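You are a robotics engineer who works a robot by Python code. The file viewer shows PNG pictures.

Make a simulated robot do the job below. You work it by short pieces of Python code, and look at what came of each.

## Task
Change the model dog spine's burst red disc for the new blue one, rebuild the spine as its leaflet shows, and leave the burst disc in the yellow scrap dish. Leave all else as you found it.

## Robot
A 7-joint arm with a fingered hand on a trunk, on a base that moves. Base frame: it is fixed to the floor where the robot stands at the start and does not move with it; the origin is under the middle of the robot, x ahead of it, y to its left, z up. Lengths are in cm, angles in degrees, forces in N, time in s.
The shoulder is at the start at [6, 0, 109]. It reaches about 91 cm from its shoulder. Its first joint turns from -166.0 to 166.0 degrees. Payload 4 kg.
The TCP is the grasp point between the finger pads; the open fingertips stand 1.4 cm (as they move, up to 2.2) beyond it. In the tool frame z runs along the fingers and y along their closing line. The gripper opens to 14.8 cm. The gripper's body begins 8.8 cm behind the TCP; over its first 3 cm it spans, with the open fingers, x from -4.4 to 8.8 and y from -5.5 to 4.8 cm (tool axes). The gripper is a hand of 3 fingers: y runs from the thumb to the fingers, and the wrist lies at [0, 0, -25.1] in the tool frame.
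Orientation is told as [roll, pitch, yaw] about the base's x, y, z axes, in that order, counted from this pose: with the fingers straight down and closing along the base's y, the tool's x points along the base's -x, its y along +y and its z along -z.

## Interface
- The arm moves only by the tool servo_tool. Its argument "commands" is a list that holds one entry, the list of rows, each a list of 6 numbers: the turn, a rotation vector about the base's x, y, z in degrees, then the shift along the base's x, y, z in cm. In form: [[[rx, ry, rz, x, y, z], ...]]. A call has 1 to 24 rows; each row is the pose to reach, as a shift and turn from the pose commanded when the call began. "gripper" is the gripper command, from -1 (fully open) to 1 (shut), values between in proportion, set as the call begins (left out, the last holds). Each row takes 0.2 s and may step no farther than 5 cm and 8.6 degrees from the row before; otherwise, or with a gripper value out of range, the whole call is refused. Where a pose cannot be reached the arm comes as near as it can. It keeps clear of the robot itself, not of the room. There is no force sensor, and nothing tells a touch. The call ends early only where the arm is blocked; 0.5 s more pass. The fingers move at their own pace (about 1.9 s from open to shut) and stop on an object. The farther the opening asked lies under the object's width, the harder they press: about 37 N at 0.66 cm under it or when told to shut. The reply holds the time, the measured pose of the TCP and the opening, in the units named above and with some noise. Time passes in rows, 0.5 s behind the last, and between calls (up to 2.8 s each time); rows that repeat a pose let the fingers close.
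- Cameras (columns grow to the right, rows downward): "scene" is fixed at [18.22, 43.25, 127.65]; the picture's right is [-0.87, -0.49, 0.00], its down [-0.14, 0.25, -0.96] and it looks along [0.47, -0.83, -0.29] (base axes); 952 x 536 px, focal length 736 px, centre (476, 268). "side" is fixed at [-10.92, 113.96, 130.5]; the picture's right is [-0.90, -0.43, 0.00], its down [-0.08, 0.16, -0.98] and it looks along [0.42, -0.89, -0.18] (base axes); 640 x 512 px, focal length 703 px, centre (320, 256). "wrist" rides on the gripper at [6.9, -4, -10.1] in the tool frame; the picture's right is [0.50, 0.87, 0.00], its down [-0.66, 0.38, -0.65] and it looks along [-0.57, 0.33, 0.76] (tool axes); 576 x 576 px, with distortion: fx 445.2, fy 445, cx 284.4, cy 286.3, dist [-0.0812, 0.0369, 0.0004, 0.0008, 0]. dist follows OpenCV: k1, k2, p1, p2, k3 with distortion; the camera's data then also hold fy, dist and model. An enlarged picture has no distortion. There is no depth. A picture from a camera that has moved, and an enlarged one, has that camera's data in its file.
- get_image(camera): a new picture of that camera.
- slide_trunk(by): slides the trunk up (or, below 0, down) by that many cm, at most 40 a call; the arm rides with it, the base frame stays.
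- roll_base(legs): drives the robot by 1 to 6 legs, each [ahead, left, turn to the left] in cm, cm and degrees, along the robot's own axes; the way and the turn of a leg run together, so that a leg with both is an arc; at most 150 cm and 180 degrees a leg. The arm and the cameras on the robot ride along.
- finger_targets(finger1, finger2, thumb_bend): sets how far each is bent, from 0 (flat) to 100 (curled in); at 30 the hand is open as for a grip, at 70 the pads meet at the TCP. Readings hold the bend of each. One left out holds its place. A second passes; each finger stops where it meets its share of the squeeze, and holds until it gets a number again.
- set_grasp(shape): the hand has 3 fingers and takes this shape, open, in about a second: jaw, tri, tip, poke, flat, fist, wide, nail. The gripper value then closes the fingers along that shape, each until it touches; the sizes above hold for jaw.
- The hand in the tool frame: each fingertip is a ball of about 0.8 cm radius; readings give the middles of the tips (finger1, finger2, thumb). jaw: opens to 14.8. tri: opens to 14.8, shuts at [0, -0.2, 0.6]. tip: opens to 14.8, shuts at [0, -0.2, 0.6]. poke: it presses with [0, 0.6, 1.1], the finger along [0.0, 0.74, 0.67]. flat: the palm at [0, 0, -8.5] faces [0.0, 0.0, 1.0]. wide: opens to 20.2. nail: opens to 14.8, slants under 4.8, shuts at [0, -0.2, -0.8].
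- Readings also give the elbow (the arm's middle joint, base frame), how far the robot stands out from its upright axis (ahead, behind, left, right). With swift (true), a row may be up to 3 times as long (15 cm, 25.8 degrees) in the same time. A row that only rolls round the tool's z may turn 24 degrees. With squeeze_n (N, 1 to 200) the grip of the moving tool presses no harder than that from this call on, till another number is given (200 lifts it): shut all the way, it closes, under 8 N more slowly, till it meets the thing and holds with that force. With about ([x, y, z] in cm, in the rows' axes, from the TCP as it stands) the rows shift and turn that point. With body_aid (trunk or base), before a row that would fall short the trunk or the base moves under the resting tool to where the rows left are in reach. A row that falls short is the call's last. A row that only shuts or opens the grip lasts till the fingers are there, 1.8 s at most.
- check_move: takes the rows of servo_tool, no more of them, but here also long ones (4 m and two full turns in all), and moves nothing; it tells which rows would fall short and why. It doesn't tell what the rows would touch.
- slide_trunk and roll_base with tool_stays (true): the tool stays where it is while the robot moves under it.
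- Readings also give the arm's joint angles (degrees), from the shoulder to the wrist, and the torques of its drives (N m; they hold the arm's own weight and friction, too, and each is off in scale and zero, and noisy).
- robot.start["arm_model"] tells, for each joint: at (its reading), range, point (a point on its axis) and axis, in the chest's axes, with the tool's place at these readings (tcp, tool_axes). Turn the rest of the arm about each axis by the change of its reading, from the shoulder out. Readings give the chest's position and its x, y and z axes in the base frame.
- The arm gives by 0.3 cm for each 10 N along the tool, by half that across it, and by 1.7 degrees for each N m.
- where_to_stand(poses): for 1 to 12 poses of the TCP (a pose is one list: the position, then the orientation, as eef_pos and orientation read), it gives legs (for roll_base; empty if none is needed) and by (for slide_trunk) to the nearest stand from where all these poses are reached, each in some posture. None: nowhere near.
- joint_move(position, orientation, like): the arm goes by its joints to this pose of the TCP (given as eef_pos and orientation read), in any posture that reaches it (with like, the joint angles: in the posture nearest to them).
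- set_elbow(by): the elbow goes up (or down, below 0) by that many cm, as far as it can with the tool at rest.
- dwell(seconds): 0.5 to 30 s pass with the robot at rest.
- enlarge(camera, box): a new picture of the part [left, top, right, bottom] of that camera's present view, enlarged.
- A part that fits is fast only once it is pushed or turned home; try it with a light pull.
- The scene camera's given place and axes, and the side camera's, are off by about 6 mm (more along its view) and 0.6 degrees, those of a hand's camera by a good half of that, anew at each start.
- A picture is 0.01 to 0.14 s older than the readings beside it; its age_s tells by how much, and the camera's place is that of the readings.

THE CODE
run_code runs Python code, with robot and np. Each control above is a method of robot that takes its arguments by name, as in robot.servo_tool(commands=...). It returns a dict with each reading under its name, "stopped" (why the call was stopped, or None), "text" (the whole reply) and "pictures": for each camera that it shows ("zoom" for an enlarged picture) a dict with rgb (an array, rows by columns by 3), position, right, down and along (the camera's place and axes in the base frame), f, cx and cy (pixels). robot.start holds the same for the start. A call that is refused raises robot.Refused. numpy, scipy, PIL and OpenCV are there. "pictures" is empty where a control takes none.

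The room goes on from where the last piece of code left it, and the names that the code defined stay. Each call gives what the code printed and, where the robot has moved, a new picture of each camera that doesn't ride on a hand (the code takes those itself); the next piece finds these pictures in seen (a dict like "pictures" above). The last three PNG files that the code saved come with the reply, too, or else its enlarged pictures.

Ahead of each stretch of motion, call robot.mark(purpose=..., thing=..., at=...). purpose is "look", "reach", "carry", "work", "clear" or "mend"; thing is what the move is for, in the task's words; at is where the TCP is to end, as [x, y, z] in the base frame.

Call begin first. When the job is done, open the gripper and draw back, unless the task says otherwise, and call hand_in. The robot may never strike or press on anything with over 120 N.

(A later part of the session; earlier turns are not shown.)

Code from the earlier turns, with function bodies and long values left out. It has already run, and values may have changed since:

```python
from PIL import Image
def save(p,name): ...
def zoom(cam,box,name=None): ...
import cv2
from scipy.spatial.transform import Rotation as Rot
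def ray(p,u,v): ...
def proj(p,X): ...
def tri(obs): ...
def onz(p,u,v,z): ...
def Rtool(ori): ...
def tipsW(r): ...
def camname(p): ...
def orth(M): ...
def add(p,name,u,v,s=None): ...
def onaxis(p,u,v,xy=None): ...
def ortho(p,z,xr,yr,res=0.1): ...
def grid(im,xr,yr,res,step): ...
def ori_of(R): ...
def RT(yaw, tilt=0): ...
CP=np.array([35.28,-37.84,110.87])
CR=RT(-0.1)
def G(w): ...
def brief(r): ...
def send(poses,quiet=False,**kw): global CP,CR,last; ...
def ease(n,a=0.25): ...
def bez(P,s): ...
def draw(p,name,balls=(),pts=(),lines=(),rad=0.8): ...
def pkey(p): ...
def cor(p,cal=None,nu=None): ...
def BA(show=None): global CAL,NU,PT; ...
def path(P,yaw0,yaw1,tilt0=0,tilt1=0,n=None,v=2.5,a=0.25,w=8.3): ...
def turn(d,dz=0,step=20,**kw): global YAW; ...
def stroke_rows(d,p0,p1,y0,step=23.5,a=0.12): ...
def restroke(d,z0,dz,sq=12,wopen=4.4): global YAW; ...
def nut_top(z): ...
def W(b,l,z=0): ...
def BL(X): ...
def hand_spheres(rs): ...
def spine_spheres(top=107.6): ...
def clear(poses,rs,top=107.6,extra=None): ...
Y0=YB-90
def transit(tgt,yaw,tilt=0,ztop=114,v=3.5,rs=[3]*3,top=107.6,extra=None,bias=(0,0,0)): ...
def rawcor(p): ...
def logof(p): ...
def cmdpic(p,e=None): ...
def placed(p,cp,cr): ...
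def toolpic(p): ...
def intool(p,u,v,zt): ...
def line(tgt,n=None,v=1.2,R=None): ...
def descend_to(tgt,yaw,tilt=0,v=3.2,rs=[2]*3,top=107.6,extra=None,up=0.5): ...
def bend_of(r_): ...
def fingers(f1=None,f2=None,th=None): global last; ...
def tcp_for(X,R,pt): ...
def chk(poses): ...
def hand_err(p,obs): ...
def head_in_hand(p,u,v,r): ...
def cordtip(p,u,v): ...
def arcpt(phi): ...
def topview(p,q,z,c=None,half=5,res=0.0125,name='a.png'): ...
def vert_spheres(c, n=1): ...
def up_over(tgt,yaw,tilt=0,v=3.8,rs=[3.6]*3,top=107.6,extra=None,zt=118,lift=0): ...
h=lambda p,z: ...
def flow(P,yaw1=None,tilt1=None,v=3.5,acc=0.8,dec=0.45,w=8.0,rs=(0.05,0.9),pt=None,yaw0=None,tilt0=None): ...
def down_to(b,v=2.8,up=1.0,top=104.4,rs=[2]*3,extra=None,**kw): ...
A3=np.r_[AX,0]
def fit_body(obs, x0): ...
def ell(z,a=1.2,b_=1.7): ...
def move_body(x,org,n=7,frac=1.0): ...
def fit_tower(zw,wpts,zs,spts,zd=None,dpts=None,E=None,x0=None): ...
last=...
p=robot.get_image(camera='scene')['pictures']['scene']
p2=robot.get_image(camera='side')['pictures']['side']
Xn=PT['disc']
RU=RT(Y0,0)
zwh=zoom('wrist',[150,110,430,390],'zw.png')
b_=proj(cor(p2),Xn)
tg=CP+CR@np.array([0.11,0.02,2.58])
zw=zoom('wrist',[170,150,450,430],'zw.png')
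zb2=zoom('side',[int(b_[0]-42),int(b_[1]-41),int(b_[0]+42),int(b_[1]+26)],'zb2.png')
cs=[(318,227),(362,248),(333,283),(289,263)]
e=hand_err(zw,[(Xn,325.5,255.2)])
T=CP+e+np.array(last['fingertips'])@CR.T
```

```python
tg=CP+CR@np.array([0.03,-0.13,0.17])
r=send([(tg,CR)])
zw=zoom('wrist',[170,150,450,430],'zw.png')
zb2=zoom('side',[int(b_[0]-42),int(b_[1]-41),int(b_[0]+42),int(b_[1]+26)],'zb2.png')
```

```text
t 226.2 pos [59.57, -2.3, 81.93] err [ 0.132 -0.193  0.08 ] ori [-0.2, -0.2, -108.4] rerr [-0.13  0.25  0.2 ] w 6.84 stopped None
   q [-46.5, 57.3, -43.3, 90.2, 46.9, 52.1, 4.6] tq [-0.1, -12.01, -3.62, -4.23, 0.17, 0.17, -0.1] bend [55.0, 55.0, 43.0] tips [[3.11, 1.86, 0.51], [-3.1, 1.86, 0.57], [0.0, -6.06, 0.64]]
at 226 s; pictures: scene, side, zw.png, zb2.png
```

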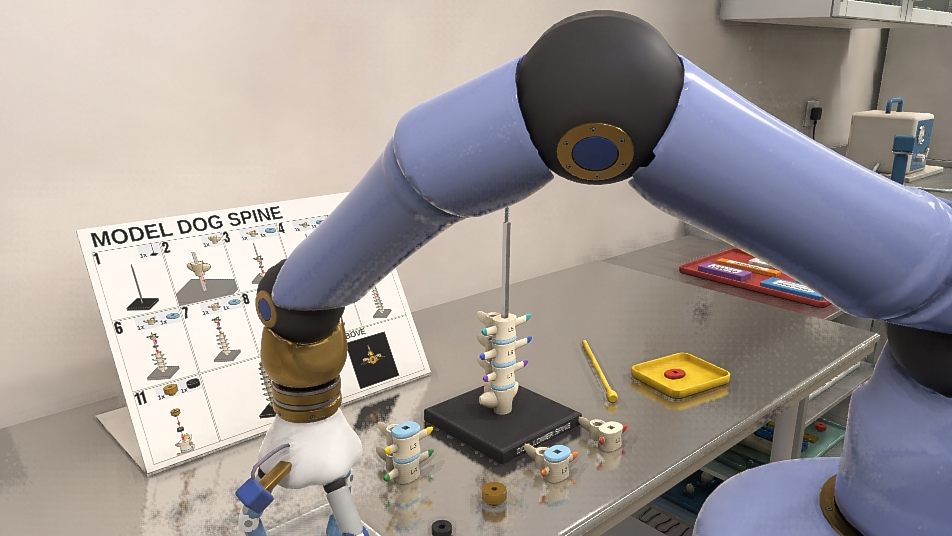

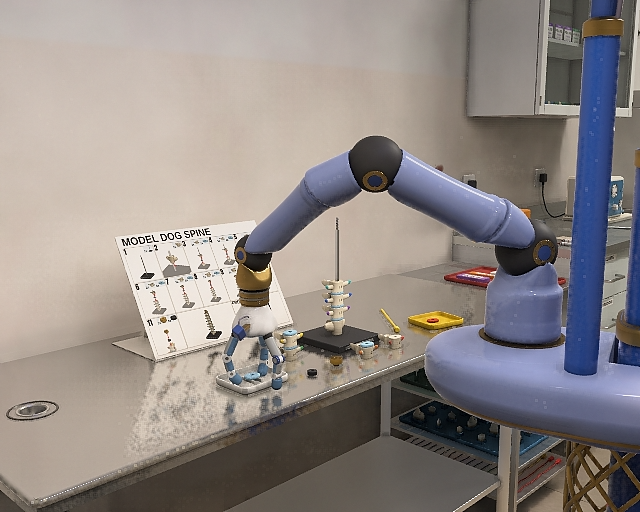

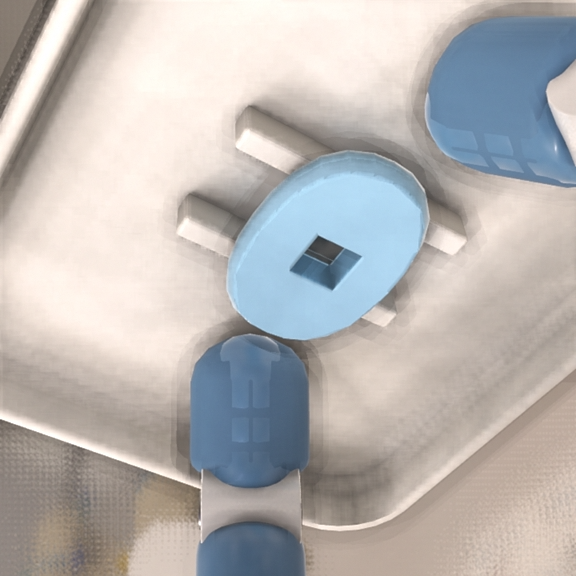

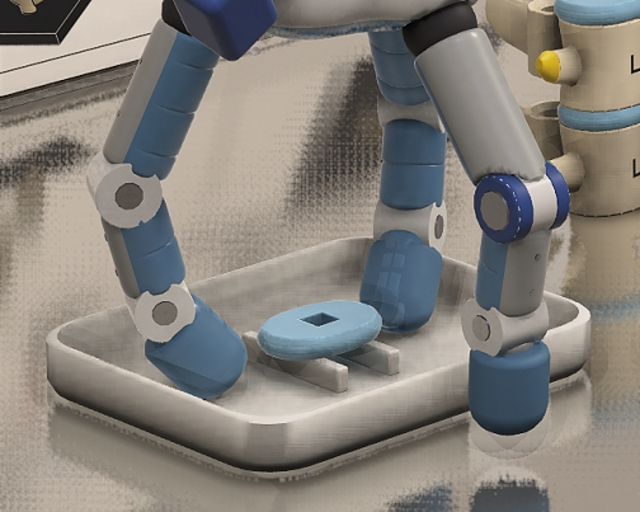

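```python
r=fingers(60.2,60.2)
zw=zoom('wrist',[170,150,450,430],'zw.png')
zb2=zoom('side',[int(b_[0]-42),int(b_[1]-41),int(b_[0]+42),int(b_[1]+26)],'zb2.png')
```

```text
t 227.1 pos [59.65, -2.26, 81.97] err [ 0.212 -0.153  0.12 ] ori [-0.1, 0.1, -108.4] rerr [0.13 0.06 0.2 ] w 6.61 stopped None
   q [-46.4, 57.1, -43.2, 90.4, 47.1, 52.0, 4.4] tq [0.53, -11.23, -3.34, -2.6, -0.16, 0.37, -0.08] bend [57.0, 56.0, 43.0] tips [[2.69, 1.59, 0.69], [-2.97, 1.65, 0.6], [0.0, -6.06, 0.64]]
at 227 s; pictures: scene, side, zw.png, zb2.png
```

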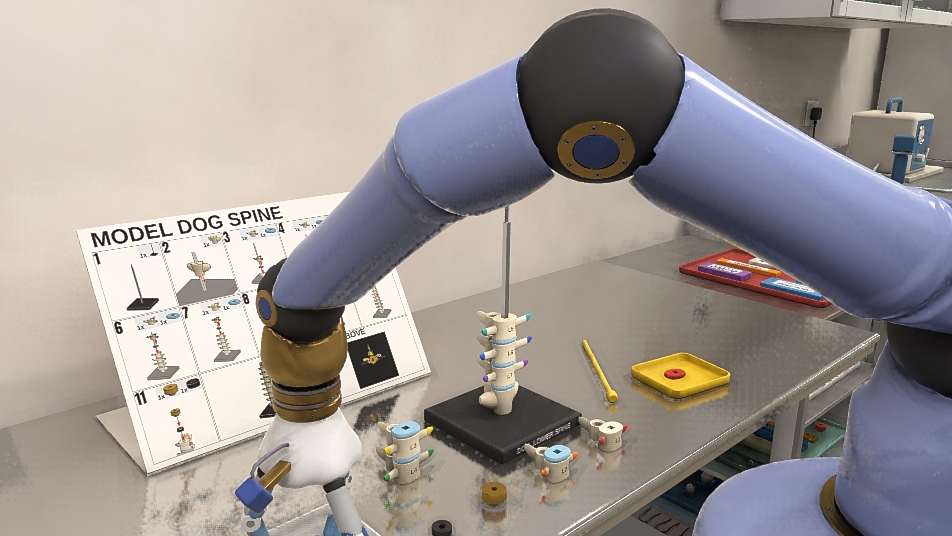

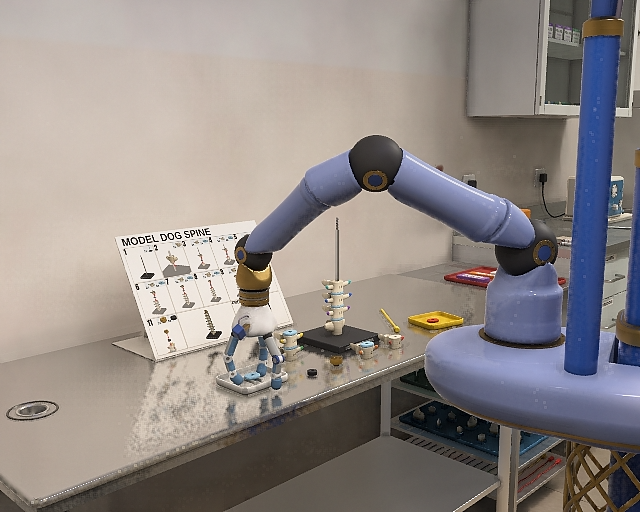

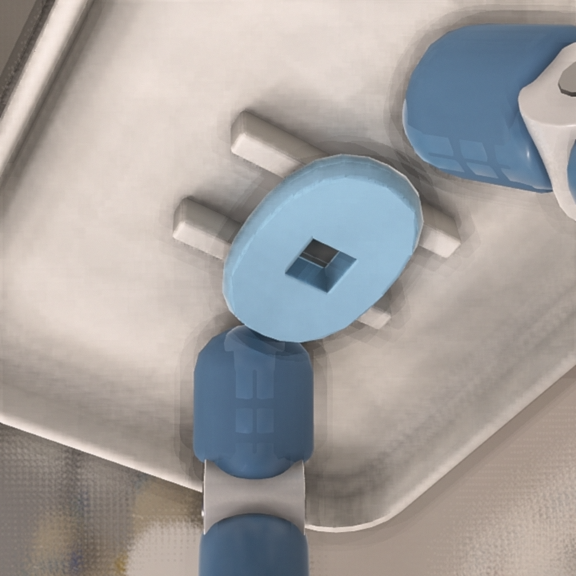

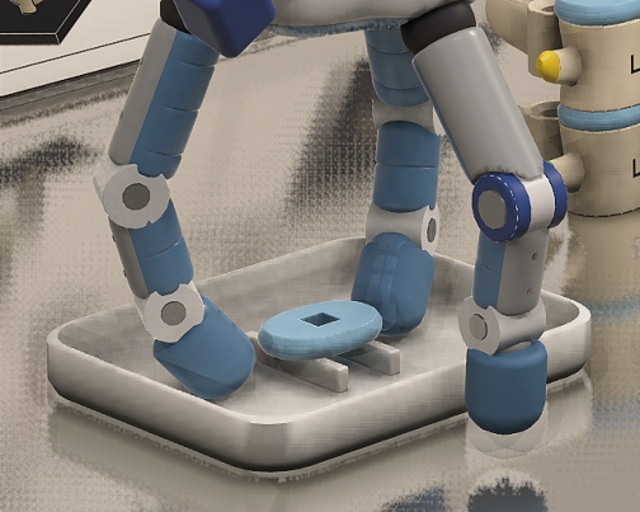

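```python
r=send([(CP+[0,0,0.13],CR)])
r=fingers(60.2,60.2)
zw=zoom('wrist',[170,150,450,430],'zw.png')
zb2=zoom('side',[int(b_[0]-42),int(b_[1]-41),int(b_[0]+42),int(b_[1]+26)],'zb2.png')
```

```text
t 227.4 pos [59.64, -2.26, 81.98] err [ 0.202 -0.153  0.   ] ori [-0.1, 0.2, -108.4] rerr [0.22 0.03 0.2 ] w 6.61 stopped None
   q [-46.4, 57.0, -43.2, 90.4, 47.1, 51.9, 4.4] tq [-0.36, -11.27, -3.78, -3.11, -0.29, 0.49, 0.02] bend [56.0, 56.0, 43.0] tips [[2.69, 1.59, 0.69], [-2.97, 1.65, 0.6], [0.0, -6.06, 0.64]]
t 228.7 pos [59.54, -2.32, 81.85] err [ 0.102 -0.213 -0.13 ] ori [-0.1, -0.1, -108.4] rerr [-0.06  0.13  0.2 ] w 6.29 stopped None
   q [-46.5, 57.2, -43.3, 90.2, 46.8, 52.2, 4.6] tq [0.14, -12.05, -3.81, -4.44, 0.11, 0.28, 0.0] bend [59.0, 59.0, 43.0] tips [[2.23, 1.5, 0.58], [-2.5, 1.31, 0.58], [0.0, -6.06, 0.64]]
at 229 s; pictures: scene, side, zw.png, zb2.png
```

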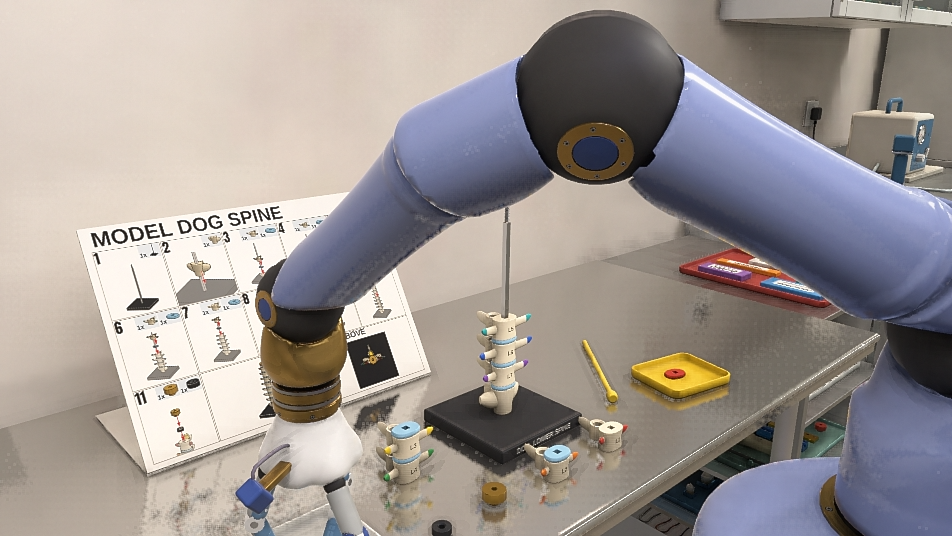

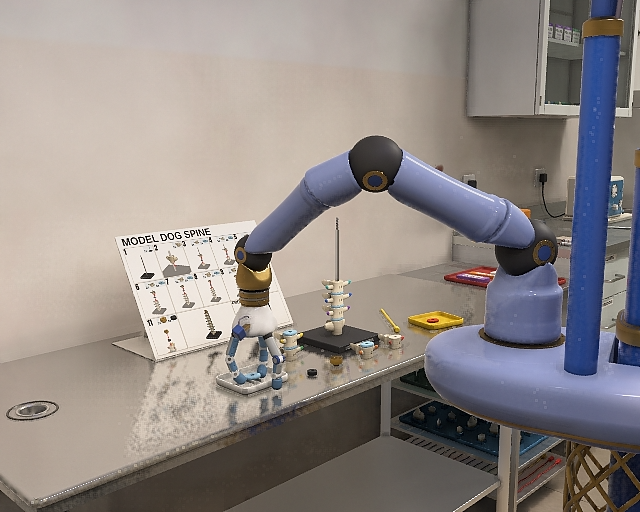

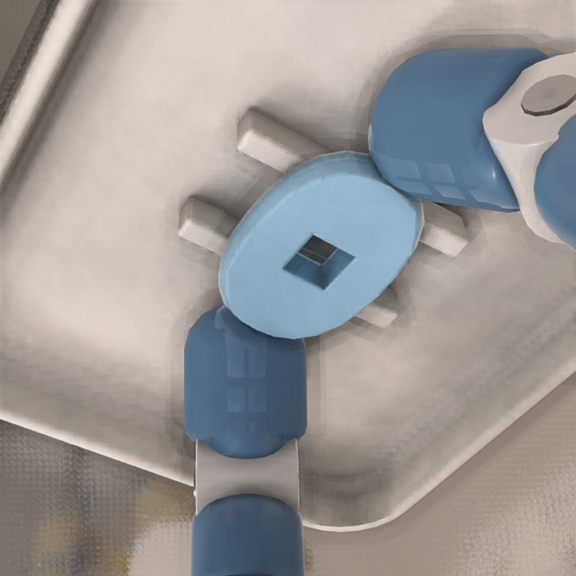

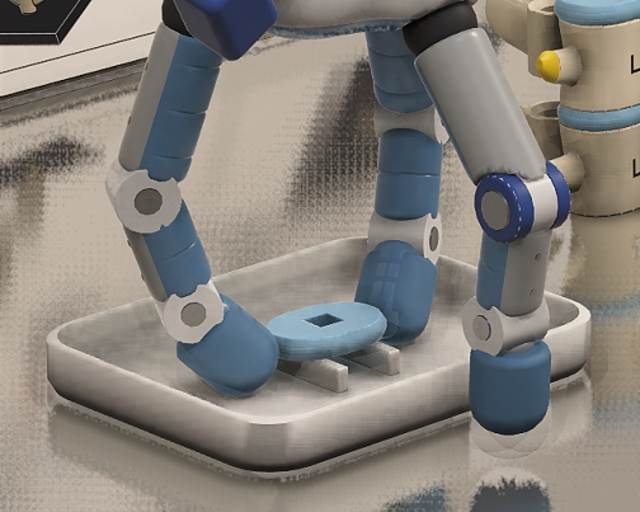

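```python
z0=zw
robot.mark(purpose='carry',thing='new blue disc',at=[55.5,-35.66,95.2])
r=send(line(CP+[0,0,2.0],n=3))
zw=zoom('wrist',[170,150,450,430],'zw.png')
zb2=zoom('side',[int(b_[0]-42),int(b_[1]-41),int(b_[0]+42),int(b_[1]+26)],'zb2.png')
zw6=zoom('wrist',[270,220,390,340],'zw6.png')
```

```text
t 229.7 pos [59.42, -2.15, 83.98] err [-0.018 -0.043  0.   ] ori [-0.1, 0.0, -108.4] rerr [0.03 0.09 0.2 ] w 5.9 stopped None
   q [-47.2, 55.1, -44.3, 90.6, 45.3, 53.8, 5.4] tq [-0.04, -12.21, -4.15, -5.0, -0.01, 0.22, -0.01] bend [61.0, 60.0, 43.0] tips [[2.37, 1.12, 0.54], [-2.37, 1.07, 0.63], [0.0, -6.06, 0.64]]
at 230 s; pictures: scene, side, zw.png, zb2.png, zw6.png
```

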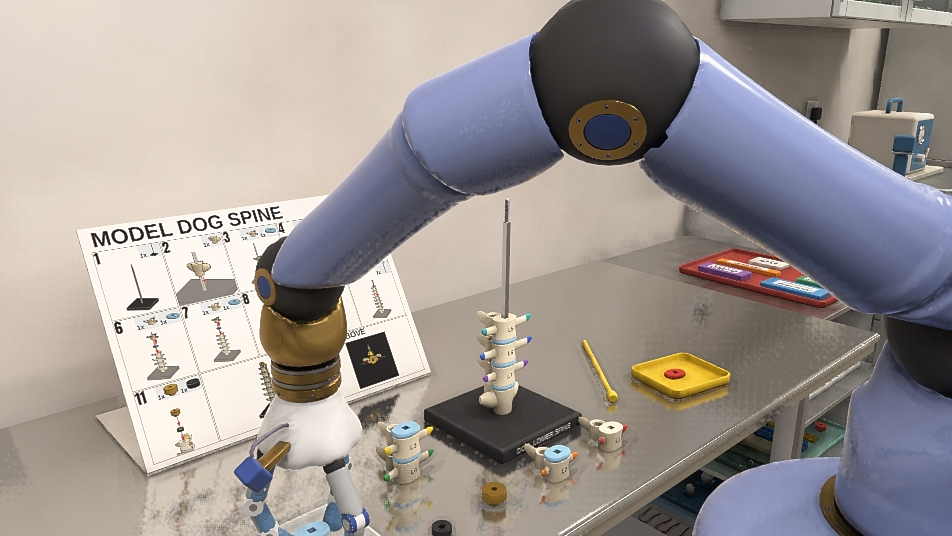

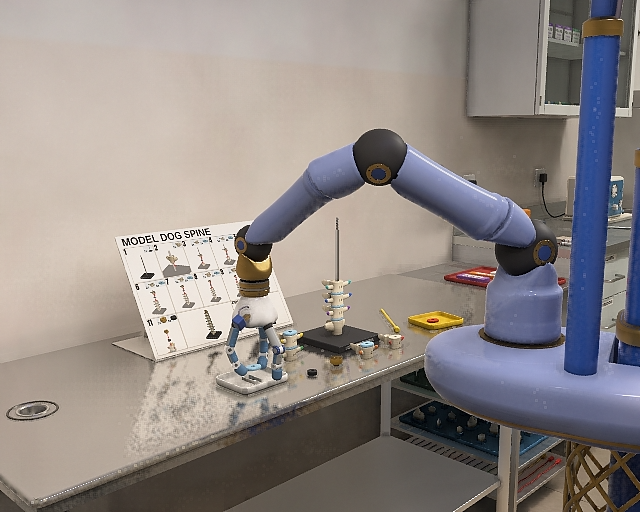

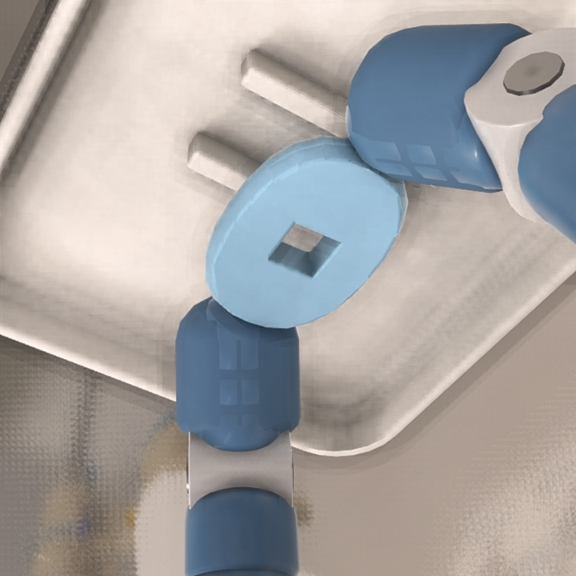

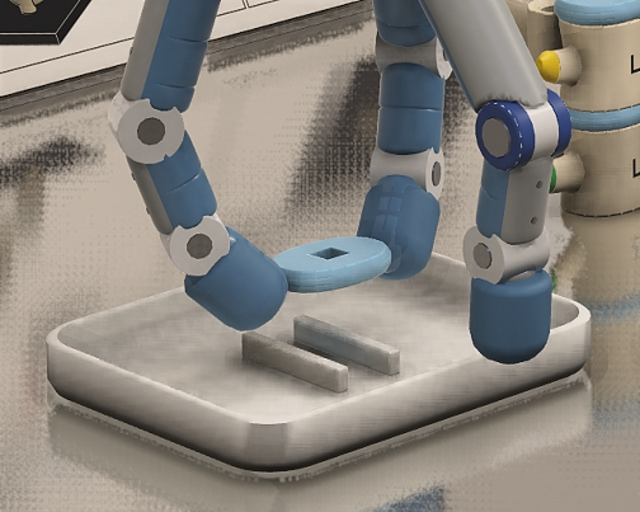

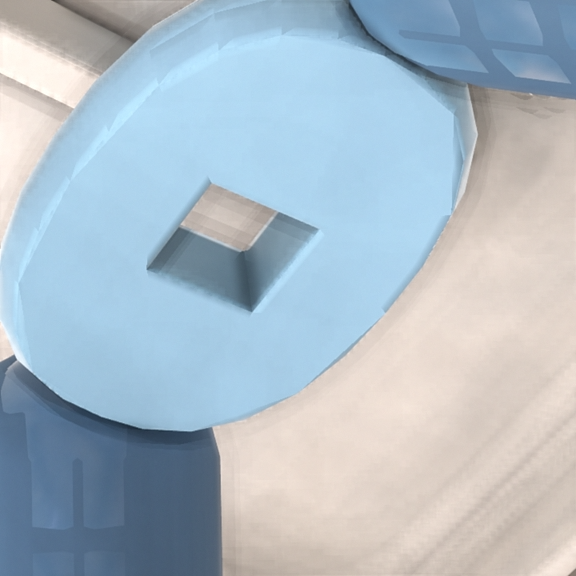

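```python
from scipy.optimize import least_squares
def fit_sq(pic,cs,x0,s=0.785):
    q=toolpic(pic)
    M=np.array([[1,-1,0],[1,1,0],[-1,1,0],[-1,-1,0]])*s/2
    f=lambda x:(proj(q,x[:3]+M@Rot.from_rotvec(x[3:],degrees=True).as_matrix().T)-np.array(cs)).ravel()
    s_=least_squares(f,x0);print(s_.x.round(2),np.abs(s_.fun).max().round(2));return s_.x
xd=fit_sq(zw6,[(210,180),(319,230),(253,312),(146,269)],[0,1,0.4,0,0,0])
fit_sq(z0,[(311,233),(355,257),(324,290),(282,268)],[0,1,0.4,0,0,0])
def disc_lines(x,cp,cr):
    Rd=Rot.from_rotvec(x[3:],degrees=True).as_matrix();t=np.linspace(0,2*np.pi,49);L=[]
    for a_,b2,z in((1.62,1.13,0),(1.75,1.25,0.3),(1.62,1.13,0.6)):
        L.append(cp+(x[:3]+np.c_[a_*np.cos(t),b2*np.sin(t),z+0*t]@Rd.T)@cr.T)
    L.append(cp+(x[:3]+np.array([[1,-1,0],[1,1,0],[-1,1,0],[-1,-1,0],[1,-1,0]])*0.39@Rd.T)@cr.T)
    return L
ee=np.array([0.0,-0.27,0.02])
draw(zb2,'zb2d.png',lines=disc_lines(xd,CP+ee,CR))
im=zw['rgb'].copy()
for L in disc_lines(xd,np.zeros(3),np.eye(3)):
    cv2.polylines(im,[(proj(toolpic(zw),L)*16).round().astype(np.int32)],False,(255,0,255),1,cv2.LINE_AA,4)
Image.fromarray(im).save('a.png')
```

```text
[ 0.03  0.9   0.41  0.07  0.45 -1.7 ] 0.97
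[-0.13  1.25  0.52 -3.29  0.33  1.6 ] 0.3
at 230 s; pictures: zb2d.png, a.png
```

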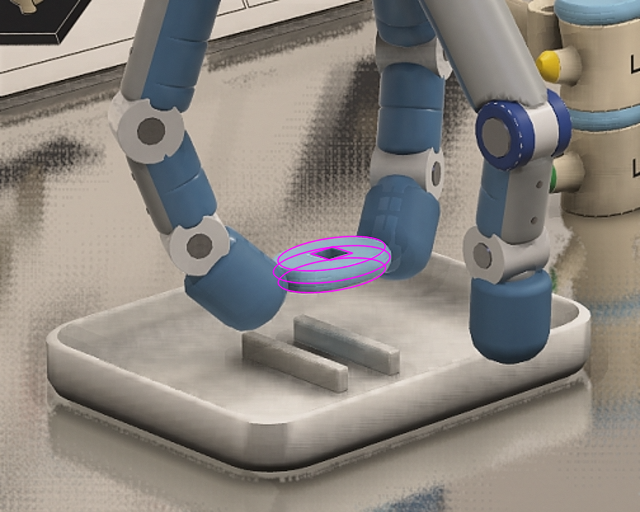

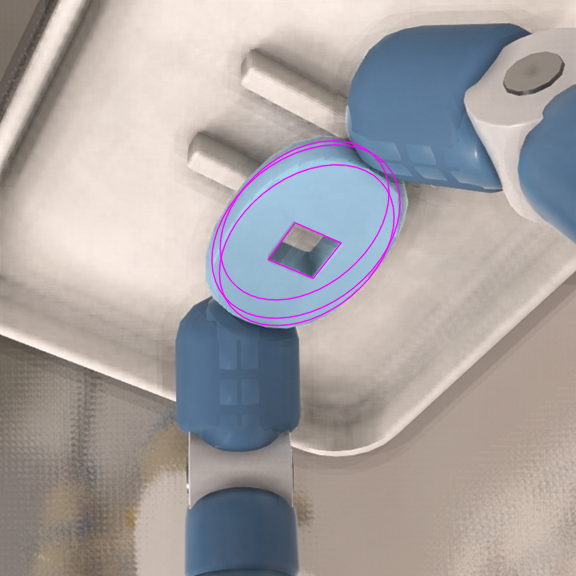

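```python
r=robot.dwell(seconds=1.5);last=r;brief(r)
zw6b=zoom('wrist',[270,220,390,340],'zw6.png')
AT=A3+[0.07,0.04,0]
HOLE=np.array([0.03,0.9,0.41])
EU=np.array([-0.02,-0.29,0.06])
b=tcp_for(AT+[0,0,110.22+0.6+0.9],RU,HOLE)-EU;print(b)
a=CP.copy()
P=[a,h(a,92),h(a+(b-a)*0.1,104),h(a+(b-a)*0.55,116),h(b,117.5),h(b,114),b]
ps=flow(P,yaw1=Y0+1.5,tilt1=0,v=3.8,acc=0.7,dec=0.35)
clear(ps,[2.7,2.7,6.0],94.8)
for pp,R in ps: print(np.round(BL(pp),1),end=' ')
chk(ps[:24]);print(len(ps))
```

```text
t 231.2 pos [59.42, -2.14, 84.03] err [-0.018 -0.033  0.05 ] ori [-0.2, 0.0, -108.4] rerr [0.06 0.19 0.2 ] w 6.02 stopped None
   q [-47.2, 55.0, -44.3, 90.5, 45.2, 53.9, 5.5] tq [-0.11, -12.53, -4.31, -4.8, 0.02, 0.13, -0.03] bend [60.0, 60.0, 43.0] tips [[2.28, 1.18, 0.51], [-2.37, 1.07, 0.63], [0.0, -6.06, 0.64]]
[ 56.054 -35.871 112.07 ]
clear spine [22.7 22.6 22.3 21.7 20.8 20.  19.2 18.2 16.1 13.4 10.9  8.8  6.7  5.1  4.   3.2  2.7  2.4  2.   1.6  1.4] min over table 3.13
[57.  17.  84.6] [57.  16.9 86. ] [57.1 16.6 88. ] [57.2 16.  90.6] [57.5 14.8 93.7] [57.9 13.1 97. ] [ 58.4  11.  100.1] [ 58.9   8.6 102.9] [ 59.5   6.  105.5] [ 60.2   3.1 107.9] [ 60.9   0.1 109.9] [ 61.5  -2.8 111.6] [ 62.2  -5.6 112.9] [ 62.7  -8.1 113.8] [ 63.3 -10.4 114.3] [ 63.7 -12.4 114.5] [ 64.1 -14.1 114.4] [ 64.4 -15.3 113.9] [ 64.5 -16.  113.1] [ 64.6 -16.1 112.4] [ 64.6 -16.1 112.1] every row is in reach
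fingertips at the last pose, as now bent (base frame): [[57.9, -34.1, 111.5], [56.5, -38.6, 111.4], [50.4, -34.2, 111.4]]
21
at 231 s; pictures: scene, side, zw6.png
```

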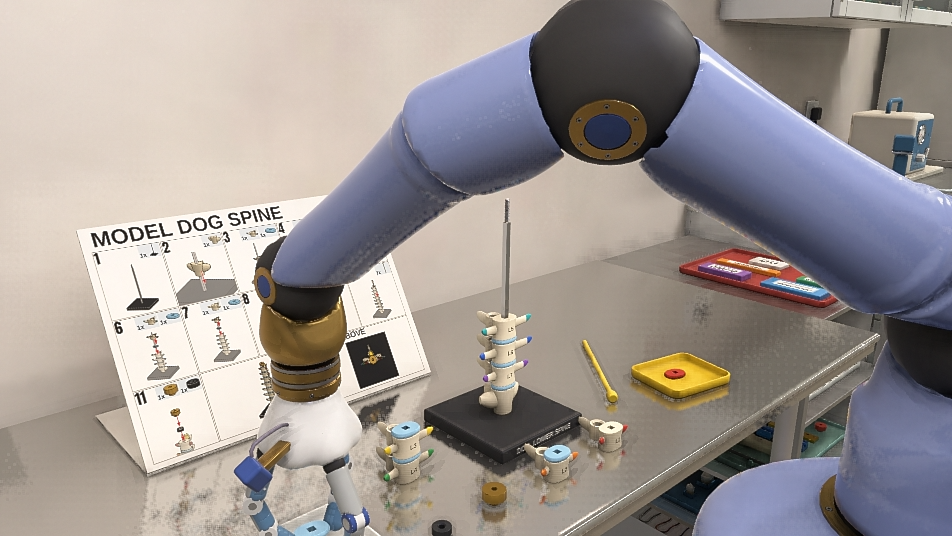

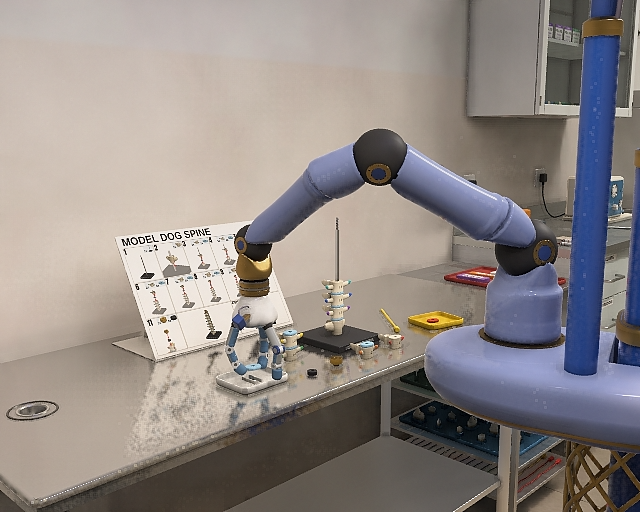

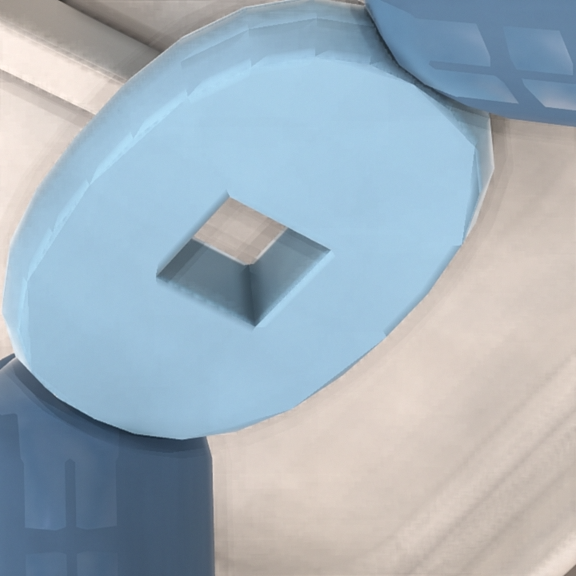

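```python
xd=fit_sq(zw6b,[(227,192),(331,251),(255,327),(156,276)],[0,1,0.4,0,0,0])
r=robot.dwell(seconds=1.0);last=r;brief(r)
zw6c=zoom('wrist',[270,220,390,340],'zw6.png')
zw=zoom('wrist',[170,150,450,430],'zw.png')
```

```text
[-0.04  1.02  0.42 -1.63  0.79  2.96] 1.19
t 232.2 pos [59.42, -2.14, 84.02] err [-0.018 -0.033  0.04 ] ori [-0.2, 0.0, -108.4] rerr [0.06 0.19 0.2 ] w 6.02 stopped None
   q [-47.2, 55.0, -44.3, 90.5, 45.2, 53.9, 5.5] tq [0.06, -12.37, -4.21, -4.65, 0.03, 0.1, -0.04] bend [60.0, 60.0, 43.0] tips [[2.28, 1.18, 0.51], [-2.37, 1.07, 0.63], [0.0, -6.06, 0.64]]
at 232 s; pictures: scene, side, zw6.png, zw.png
```

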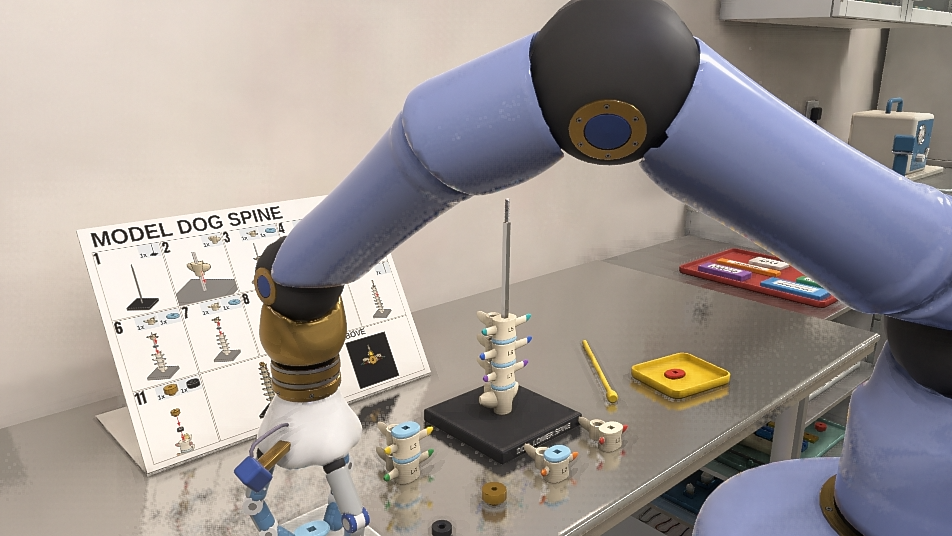

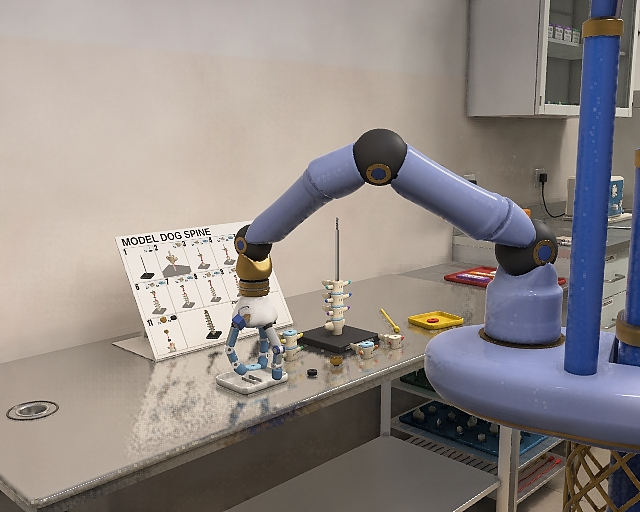

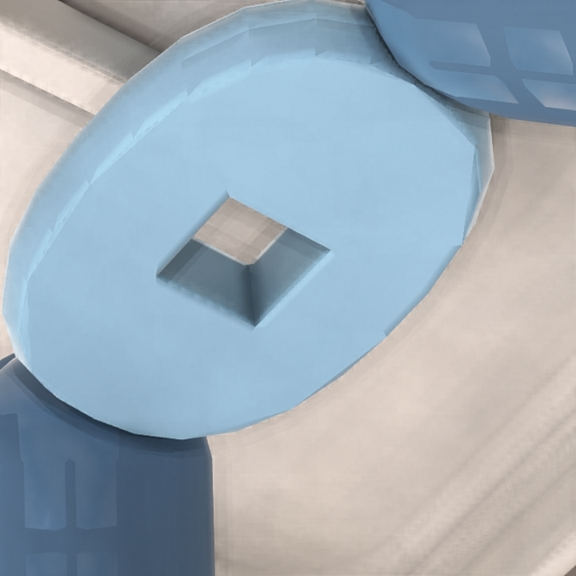

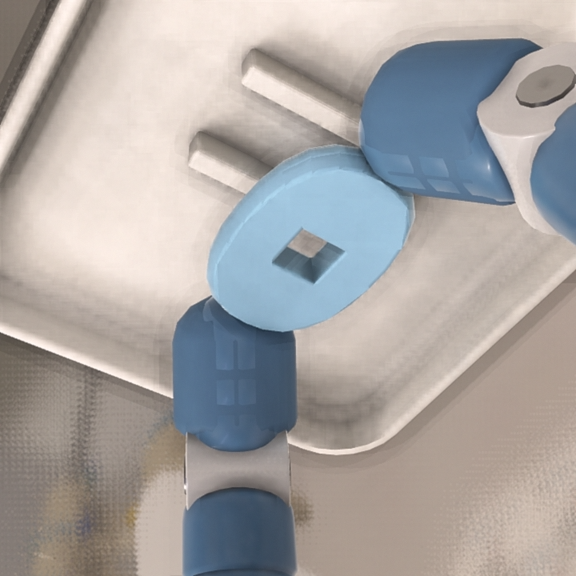

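```python
HOLE=xd[:3].copy();YD=Y0+2.8;RU2=RT(YD,0)
b=tcp_for(AT+[0,0,110.22+0.6+0.7],RU2,HOLE)-EU;print(b)
a=CP.copy()
P=[a,h(a,92),h(a+(b-a)*0.1,104),h(a+(b-a)*0.55,116),h(b,117.5),h(b,114),b]
ps=flow(P,yaw1=YD,tilt1=0,v=3.8,acc=0.7,dec=0.35)
clear(ps,[2.7,2.7,6.0],94.8)
robot.mark(purpose='carry',thing='new blue disc',at=[55.9,-35.8,95.2])
r=send(ps);YAW=YD
zw=zoom('wrist',[170,130,450,410],'zw.png')
uv3=proj(cor(p),A3+[0,0,110.5]);uv4=proj(cor(p2),A3+[0,0,110.5])
zs=zoom('scene',[int(uv3[0]-70),int(uv3[1]-40),int(uv3[0]+70),int(uv3[1]+39)],'zs.png')
z2=zoom('side',[int(uv4[0]-40),int(uv4[1]-34),int(uv4[0]+40),int(uv4[1]+30)],'z2.png')
```

```text
[ 55.947 -35.812 111.879]
clear spine [22.7 22.6 22.3 21.7 20.8 20.  19.2 18.2 16.2 13.4 10.9  8.8  6.7  5.1  3.9  3.2  2.6  2.3  1.9  1.4  1.2] min over table 3.13
t 236.8 pos [56.03, -35.89, 111.89] err [ 0.083 -0.078  0.011] ori [0.0, -0.1, -105.6] rerr [-0.1   0.03  0.2 ] w 6.01 stopped None
   q [-16.1, 33.2, -59.7, 76.6, 28.3, 85.6, -25.8] tq [-0.16, -9.64, -3.27, -6.46, -0.02, -0.03, 0.02] bend [60.0, 60.0, 43.0] tips [[2.28, 1.18, 0.51], [-2.37, 1.07, 0.63], [0.0, -6.06, 0.64]]
at 237 s; pictures: scene, side, zw.png, zs.png, z2.png
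```

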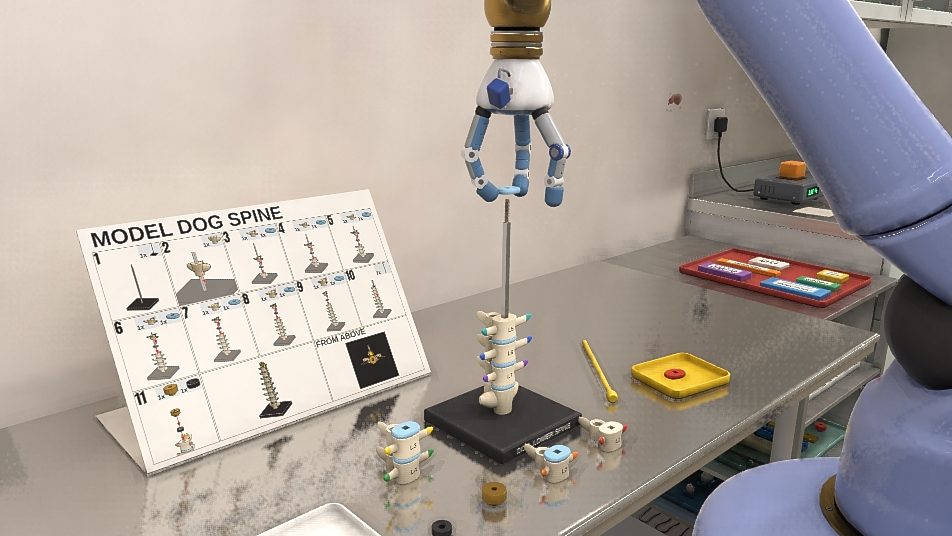

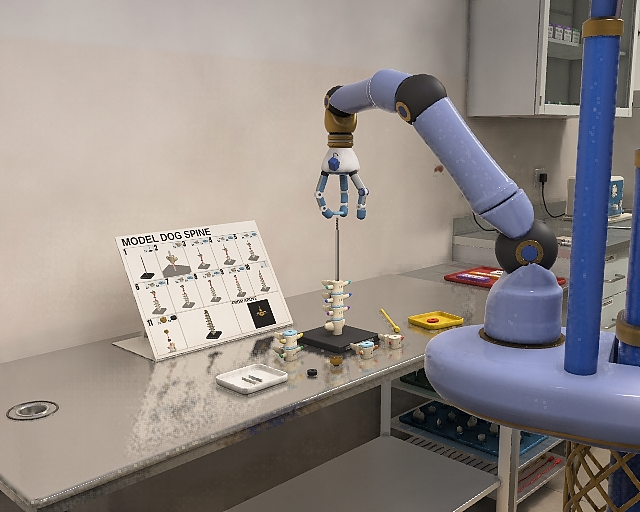

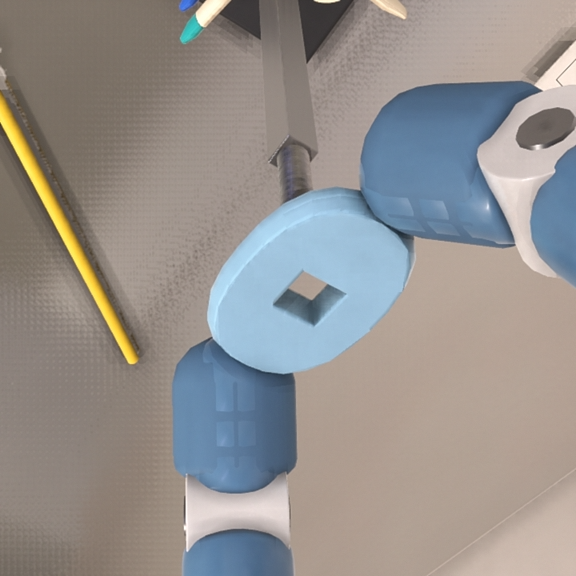

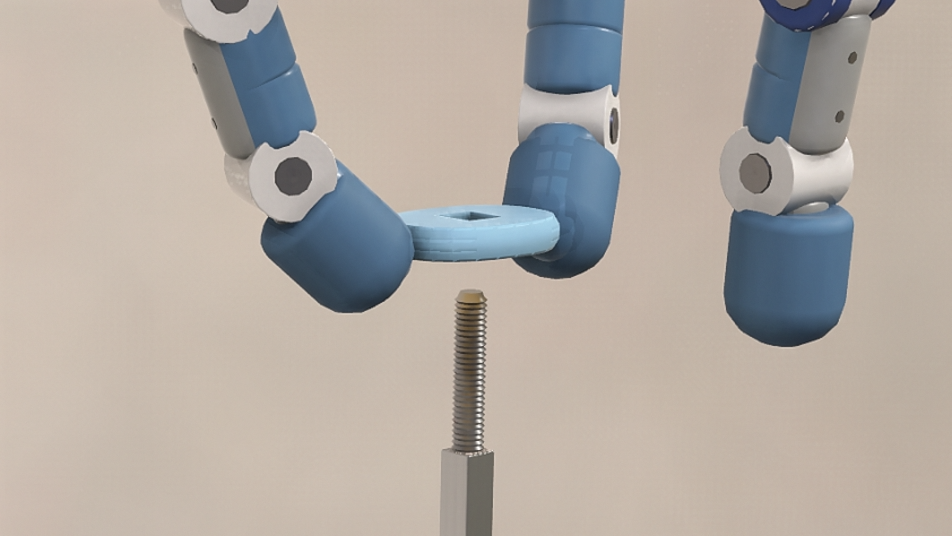

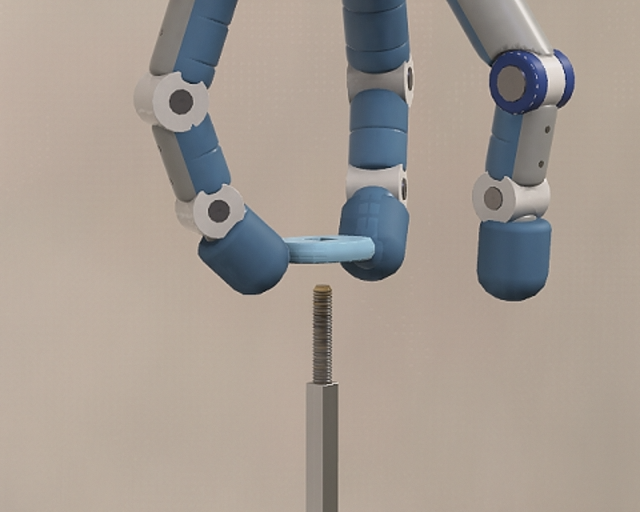

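```python
def align(pw,hole_uv,rod_uvs,hole_zt,scene_off):
    """offset of the rod from the hole (tool x,y): wrist gives it across its line of sight, scene_off (cm, rod right of the hole in the scene picture) the other way"""
    q=toolpic(pw);H=onz(q,*hole_uv,hole_zt);o=q['position']
    down=CR.T@np.array([0,0,-1.]);A=[];B=[]
    for u,v in rod_uvs:
        _,d=ray(q,u,v);n=np.cross(d,down);n/=np.linalg.norm(n);A.append(n[:2]);B.append(n@(o-H))
    sc=cor(p);los=(AT-sc['position']);los[2]=0;los/=np.linalg.norm(los);rt=CR.T@np.array([los[1],-los[0],0])
    A.append(rt[:2]);B.append(scene_off)
    x=np.linalg.lstsq(np.array(A),np.array(B),rcond=None)[0];print('hole',H.round(2),'rows',np.round(A,2).tolist(),np.round(B,3),'->',x.round(3));return x
align(zw,(310,298),[(293.5,155),(295.5,190),(280,10)],0.42,0.045)
for zt in (4.5,4.6,4.7): print(intool(zw,293.5,155,zt))
print(hand_err(zw,[(AT+[0,0,107.28],293.5,155)]))
```

```text
hole [-0.02  1.04  0.42] rows [[0.6, 0.8], [0.6, 0.8], [0.6, 0.8], [-0.66, -0.75]] [-0.059 -0.077 -0.08   0.045] -> [ 0.204 -0.241]
[-0.032  0.973  4.5  ]
[-0.08   1.008  4.6  ]
[-0.127  1.043  4.7  ]
[ 0.004 -0.241  0.014]
at 237 s; pictures: none, as the robot has not moved
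```

```python
zr=zoom('wrist',[265,160,361,256])
C=np.array([intool(zw,u,v,4.64) for u,v in[(269,161),(289,138),(317,152)]]);d=np.diff(C,axis=0);print(np.degrees(np.arctan2(d[:,1],d[:,0])),np.linalg.norm(d,axis=1))
a=CP.copy();b=CP+CR@np.array([-0.07,-0.02,0]);b[2]=107.28+0.6+0.42+0.45
ps=[(h(b,z),CR) for z in np.interp(ease(5,0.3),[0,1],[a[2],b[2]])]
r=send(ps)
zw=zoom('wrist',[170,130,450,410],'zw.png')
uv3=proj(cor(p),A3+[0,0,108]);uv4=proj(cor(p2),A3+[0,0,108])
zs=zoom('scene',[int(uv3[0]-70),int(uv3[1]-40),int(uv3[0]+70),int(uv3[1]+39)],'zs.png')
zw6=zoom('wrist',[260,200,380,320],'zw6.png')
```

```text
[ 6.357 88.811] [0.594 0.599]
t 238.2 pos [55.9, -36.07, 108.74] err [-0.009 -0.196 -0.01 ] ori [0.0, -0.2, -105.6] rerr [-0.19  0.05  0.2 ] w 6.05 stopped None
   q [-16.5, 33.8, -58.7, 81.3, 28.8, 80.6, -26.8] tq [-0.15, -9.67, -3.42, -6.29, -0.01, 0.06, -0.06] bend [60.0, 60.0, 43.0] tips [[2.28, 1.18, 0.51], [-2.37, 1.07, 0.63], [0.0, -6.06, 0.64]]
at 238 s; pictures: scene, side, zw.png, zs.png, zw6.png
```

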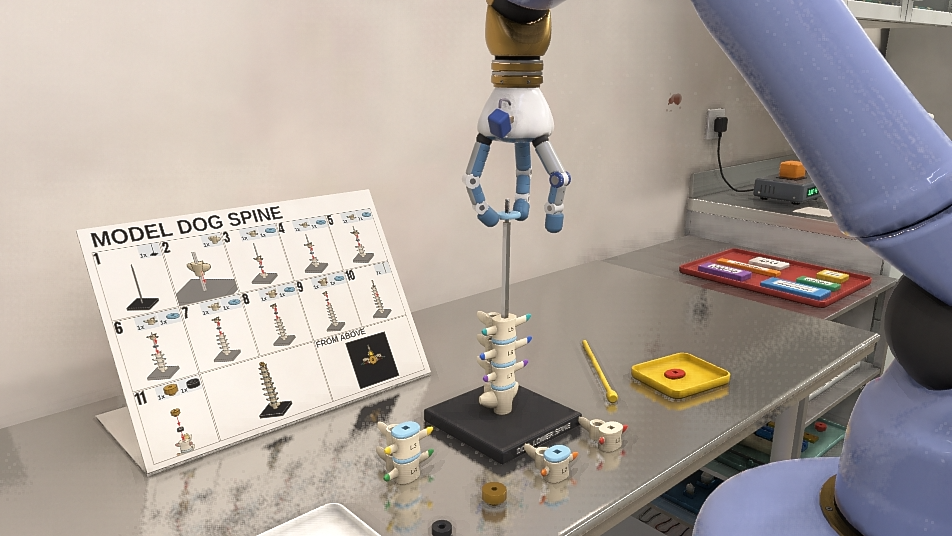

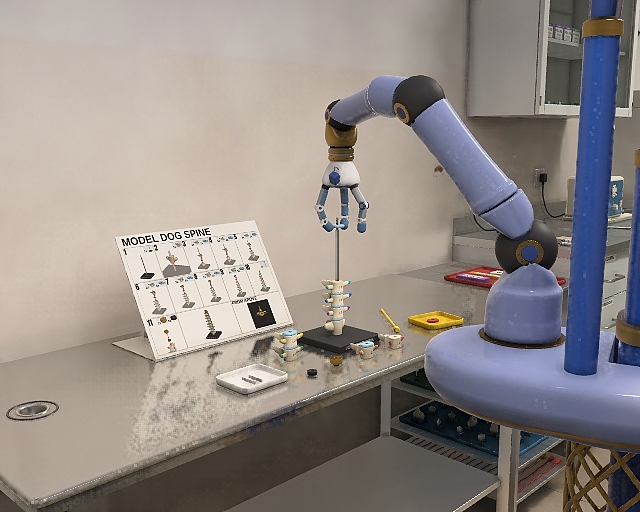

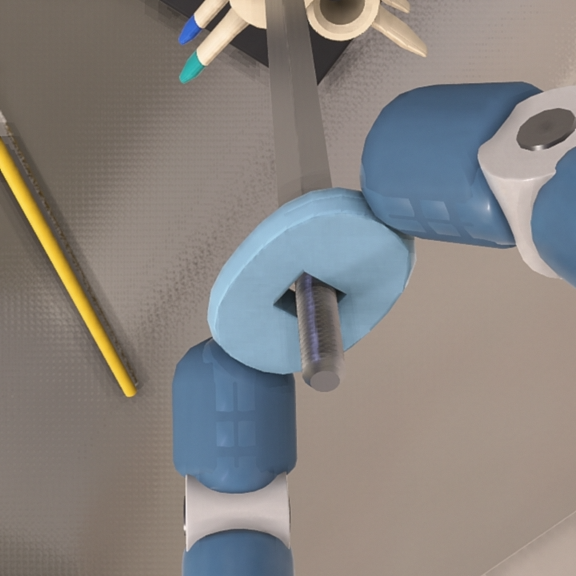

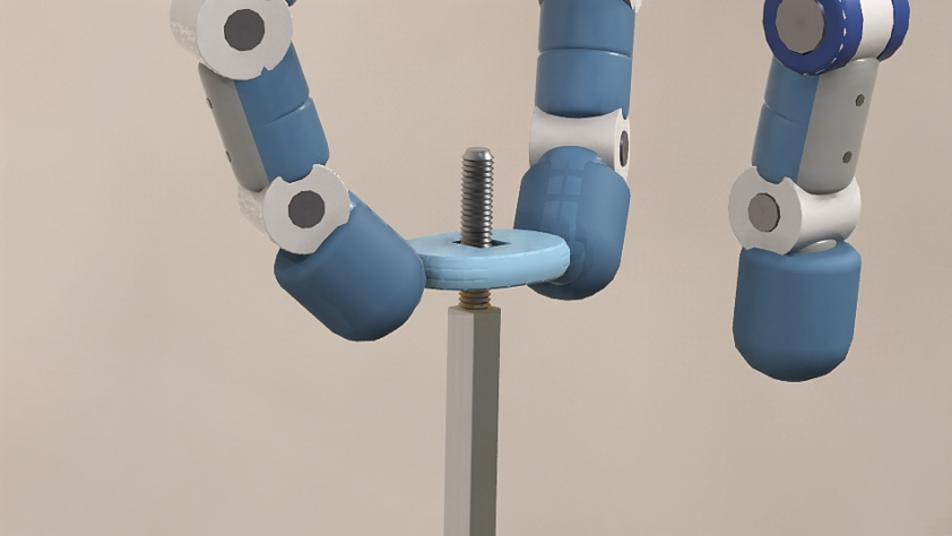

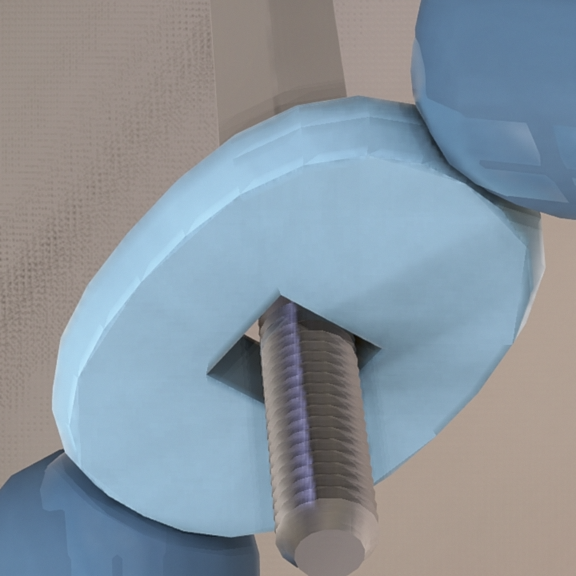

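```python
S=intool(zw6,329,552,CP[2]+0.0-110.22);xd2=fit_sq(zw6,[(281,291),(383,348),(305,423),(206,374)],[0,1,0.4,0,0,0]);print('stud in tool',S)
dxy=S[:2]-HOLE[:2];print(dxy)
eU=AT[:2]-(CP+CR@S)[:2];print('e upright',eU)
a=CP.copy();b=CP+CR@np.r_[dxy*0.85,0];b[2]=105.6
ps=[(h(b,z),CR) for z in (108.55,108.1,107.6,107.1,106.5,105.9,105.6)]
r=send(ps)
zw=zoom('wrist',[170,130,450,410],'zw.png')
uv3=proj(cor(p),A3+[0,0,106]);uv4=proj(cor(p2),A3+[0,0,106])
zs=zoom('scene',[int(uv3[0]-70),int(uv3[1]-40),int(uv3[0]+70),int(uv3[1]+39)],'zs.png')
zw6=zoom('wrist',[260,200,380,320],'zw6.png')
```

```text
[0.03 1.   0.32 1.33 1.23 4.17] 1.12
stud in tool [ 0.149  1.026 -1.47 ]
[0.191 0.006]
e upright [-0.039 -0.41 ]
t 239.9 pos [56.08, -35.86, 105.67] err [ 0.122 -0.14   0.07 ] ori [0.0, -0.1, -105.6] rerr [-0.1   0.03  0.2 ] w 6.13 stopped None
   q [-16.7, 34.9, -57.3, 85.3, 29.8, 76.0, -27.5] tq [-0.41, -9.98, -3.5, -6.21, -0.01, 0.01, -0.02] bend [60.0, 63.0, 43.0] tips [[2.34, 1.29, 0.57], [-2.02, 0.96, 0.56], [0.0, -6.06, 0.64]]
at 240 s; pictures: scene, side, zw.png, zs.png, zw6.png
```

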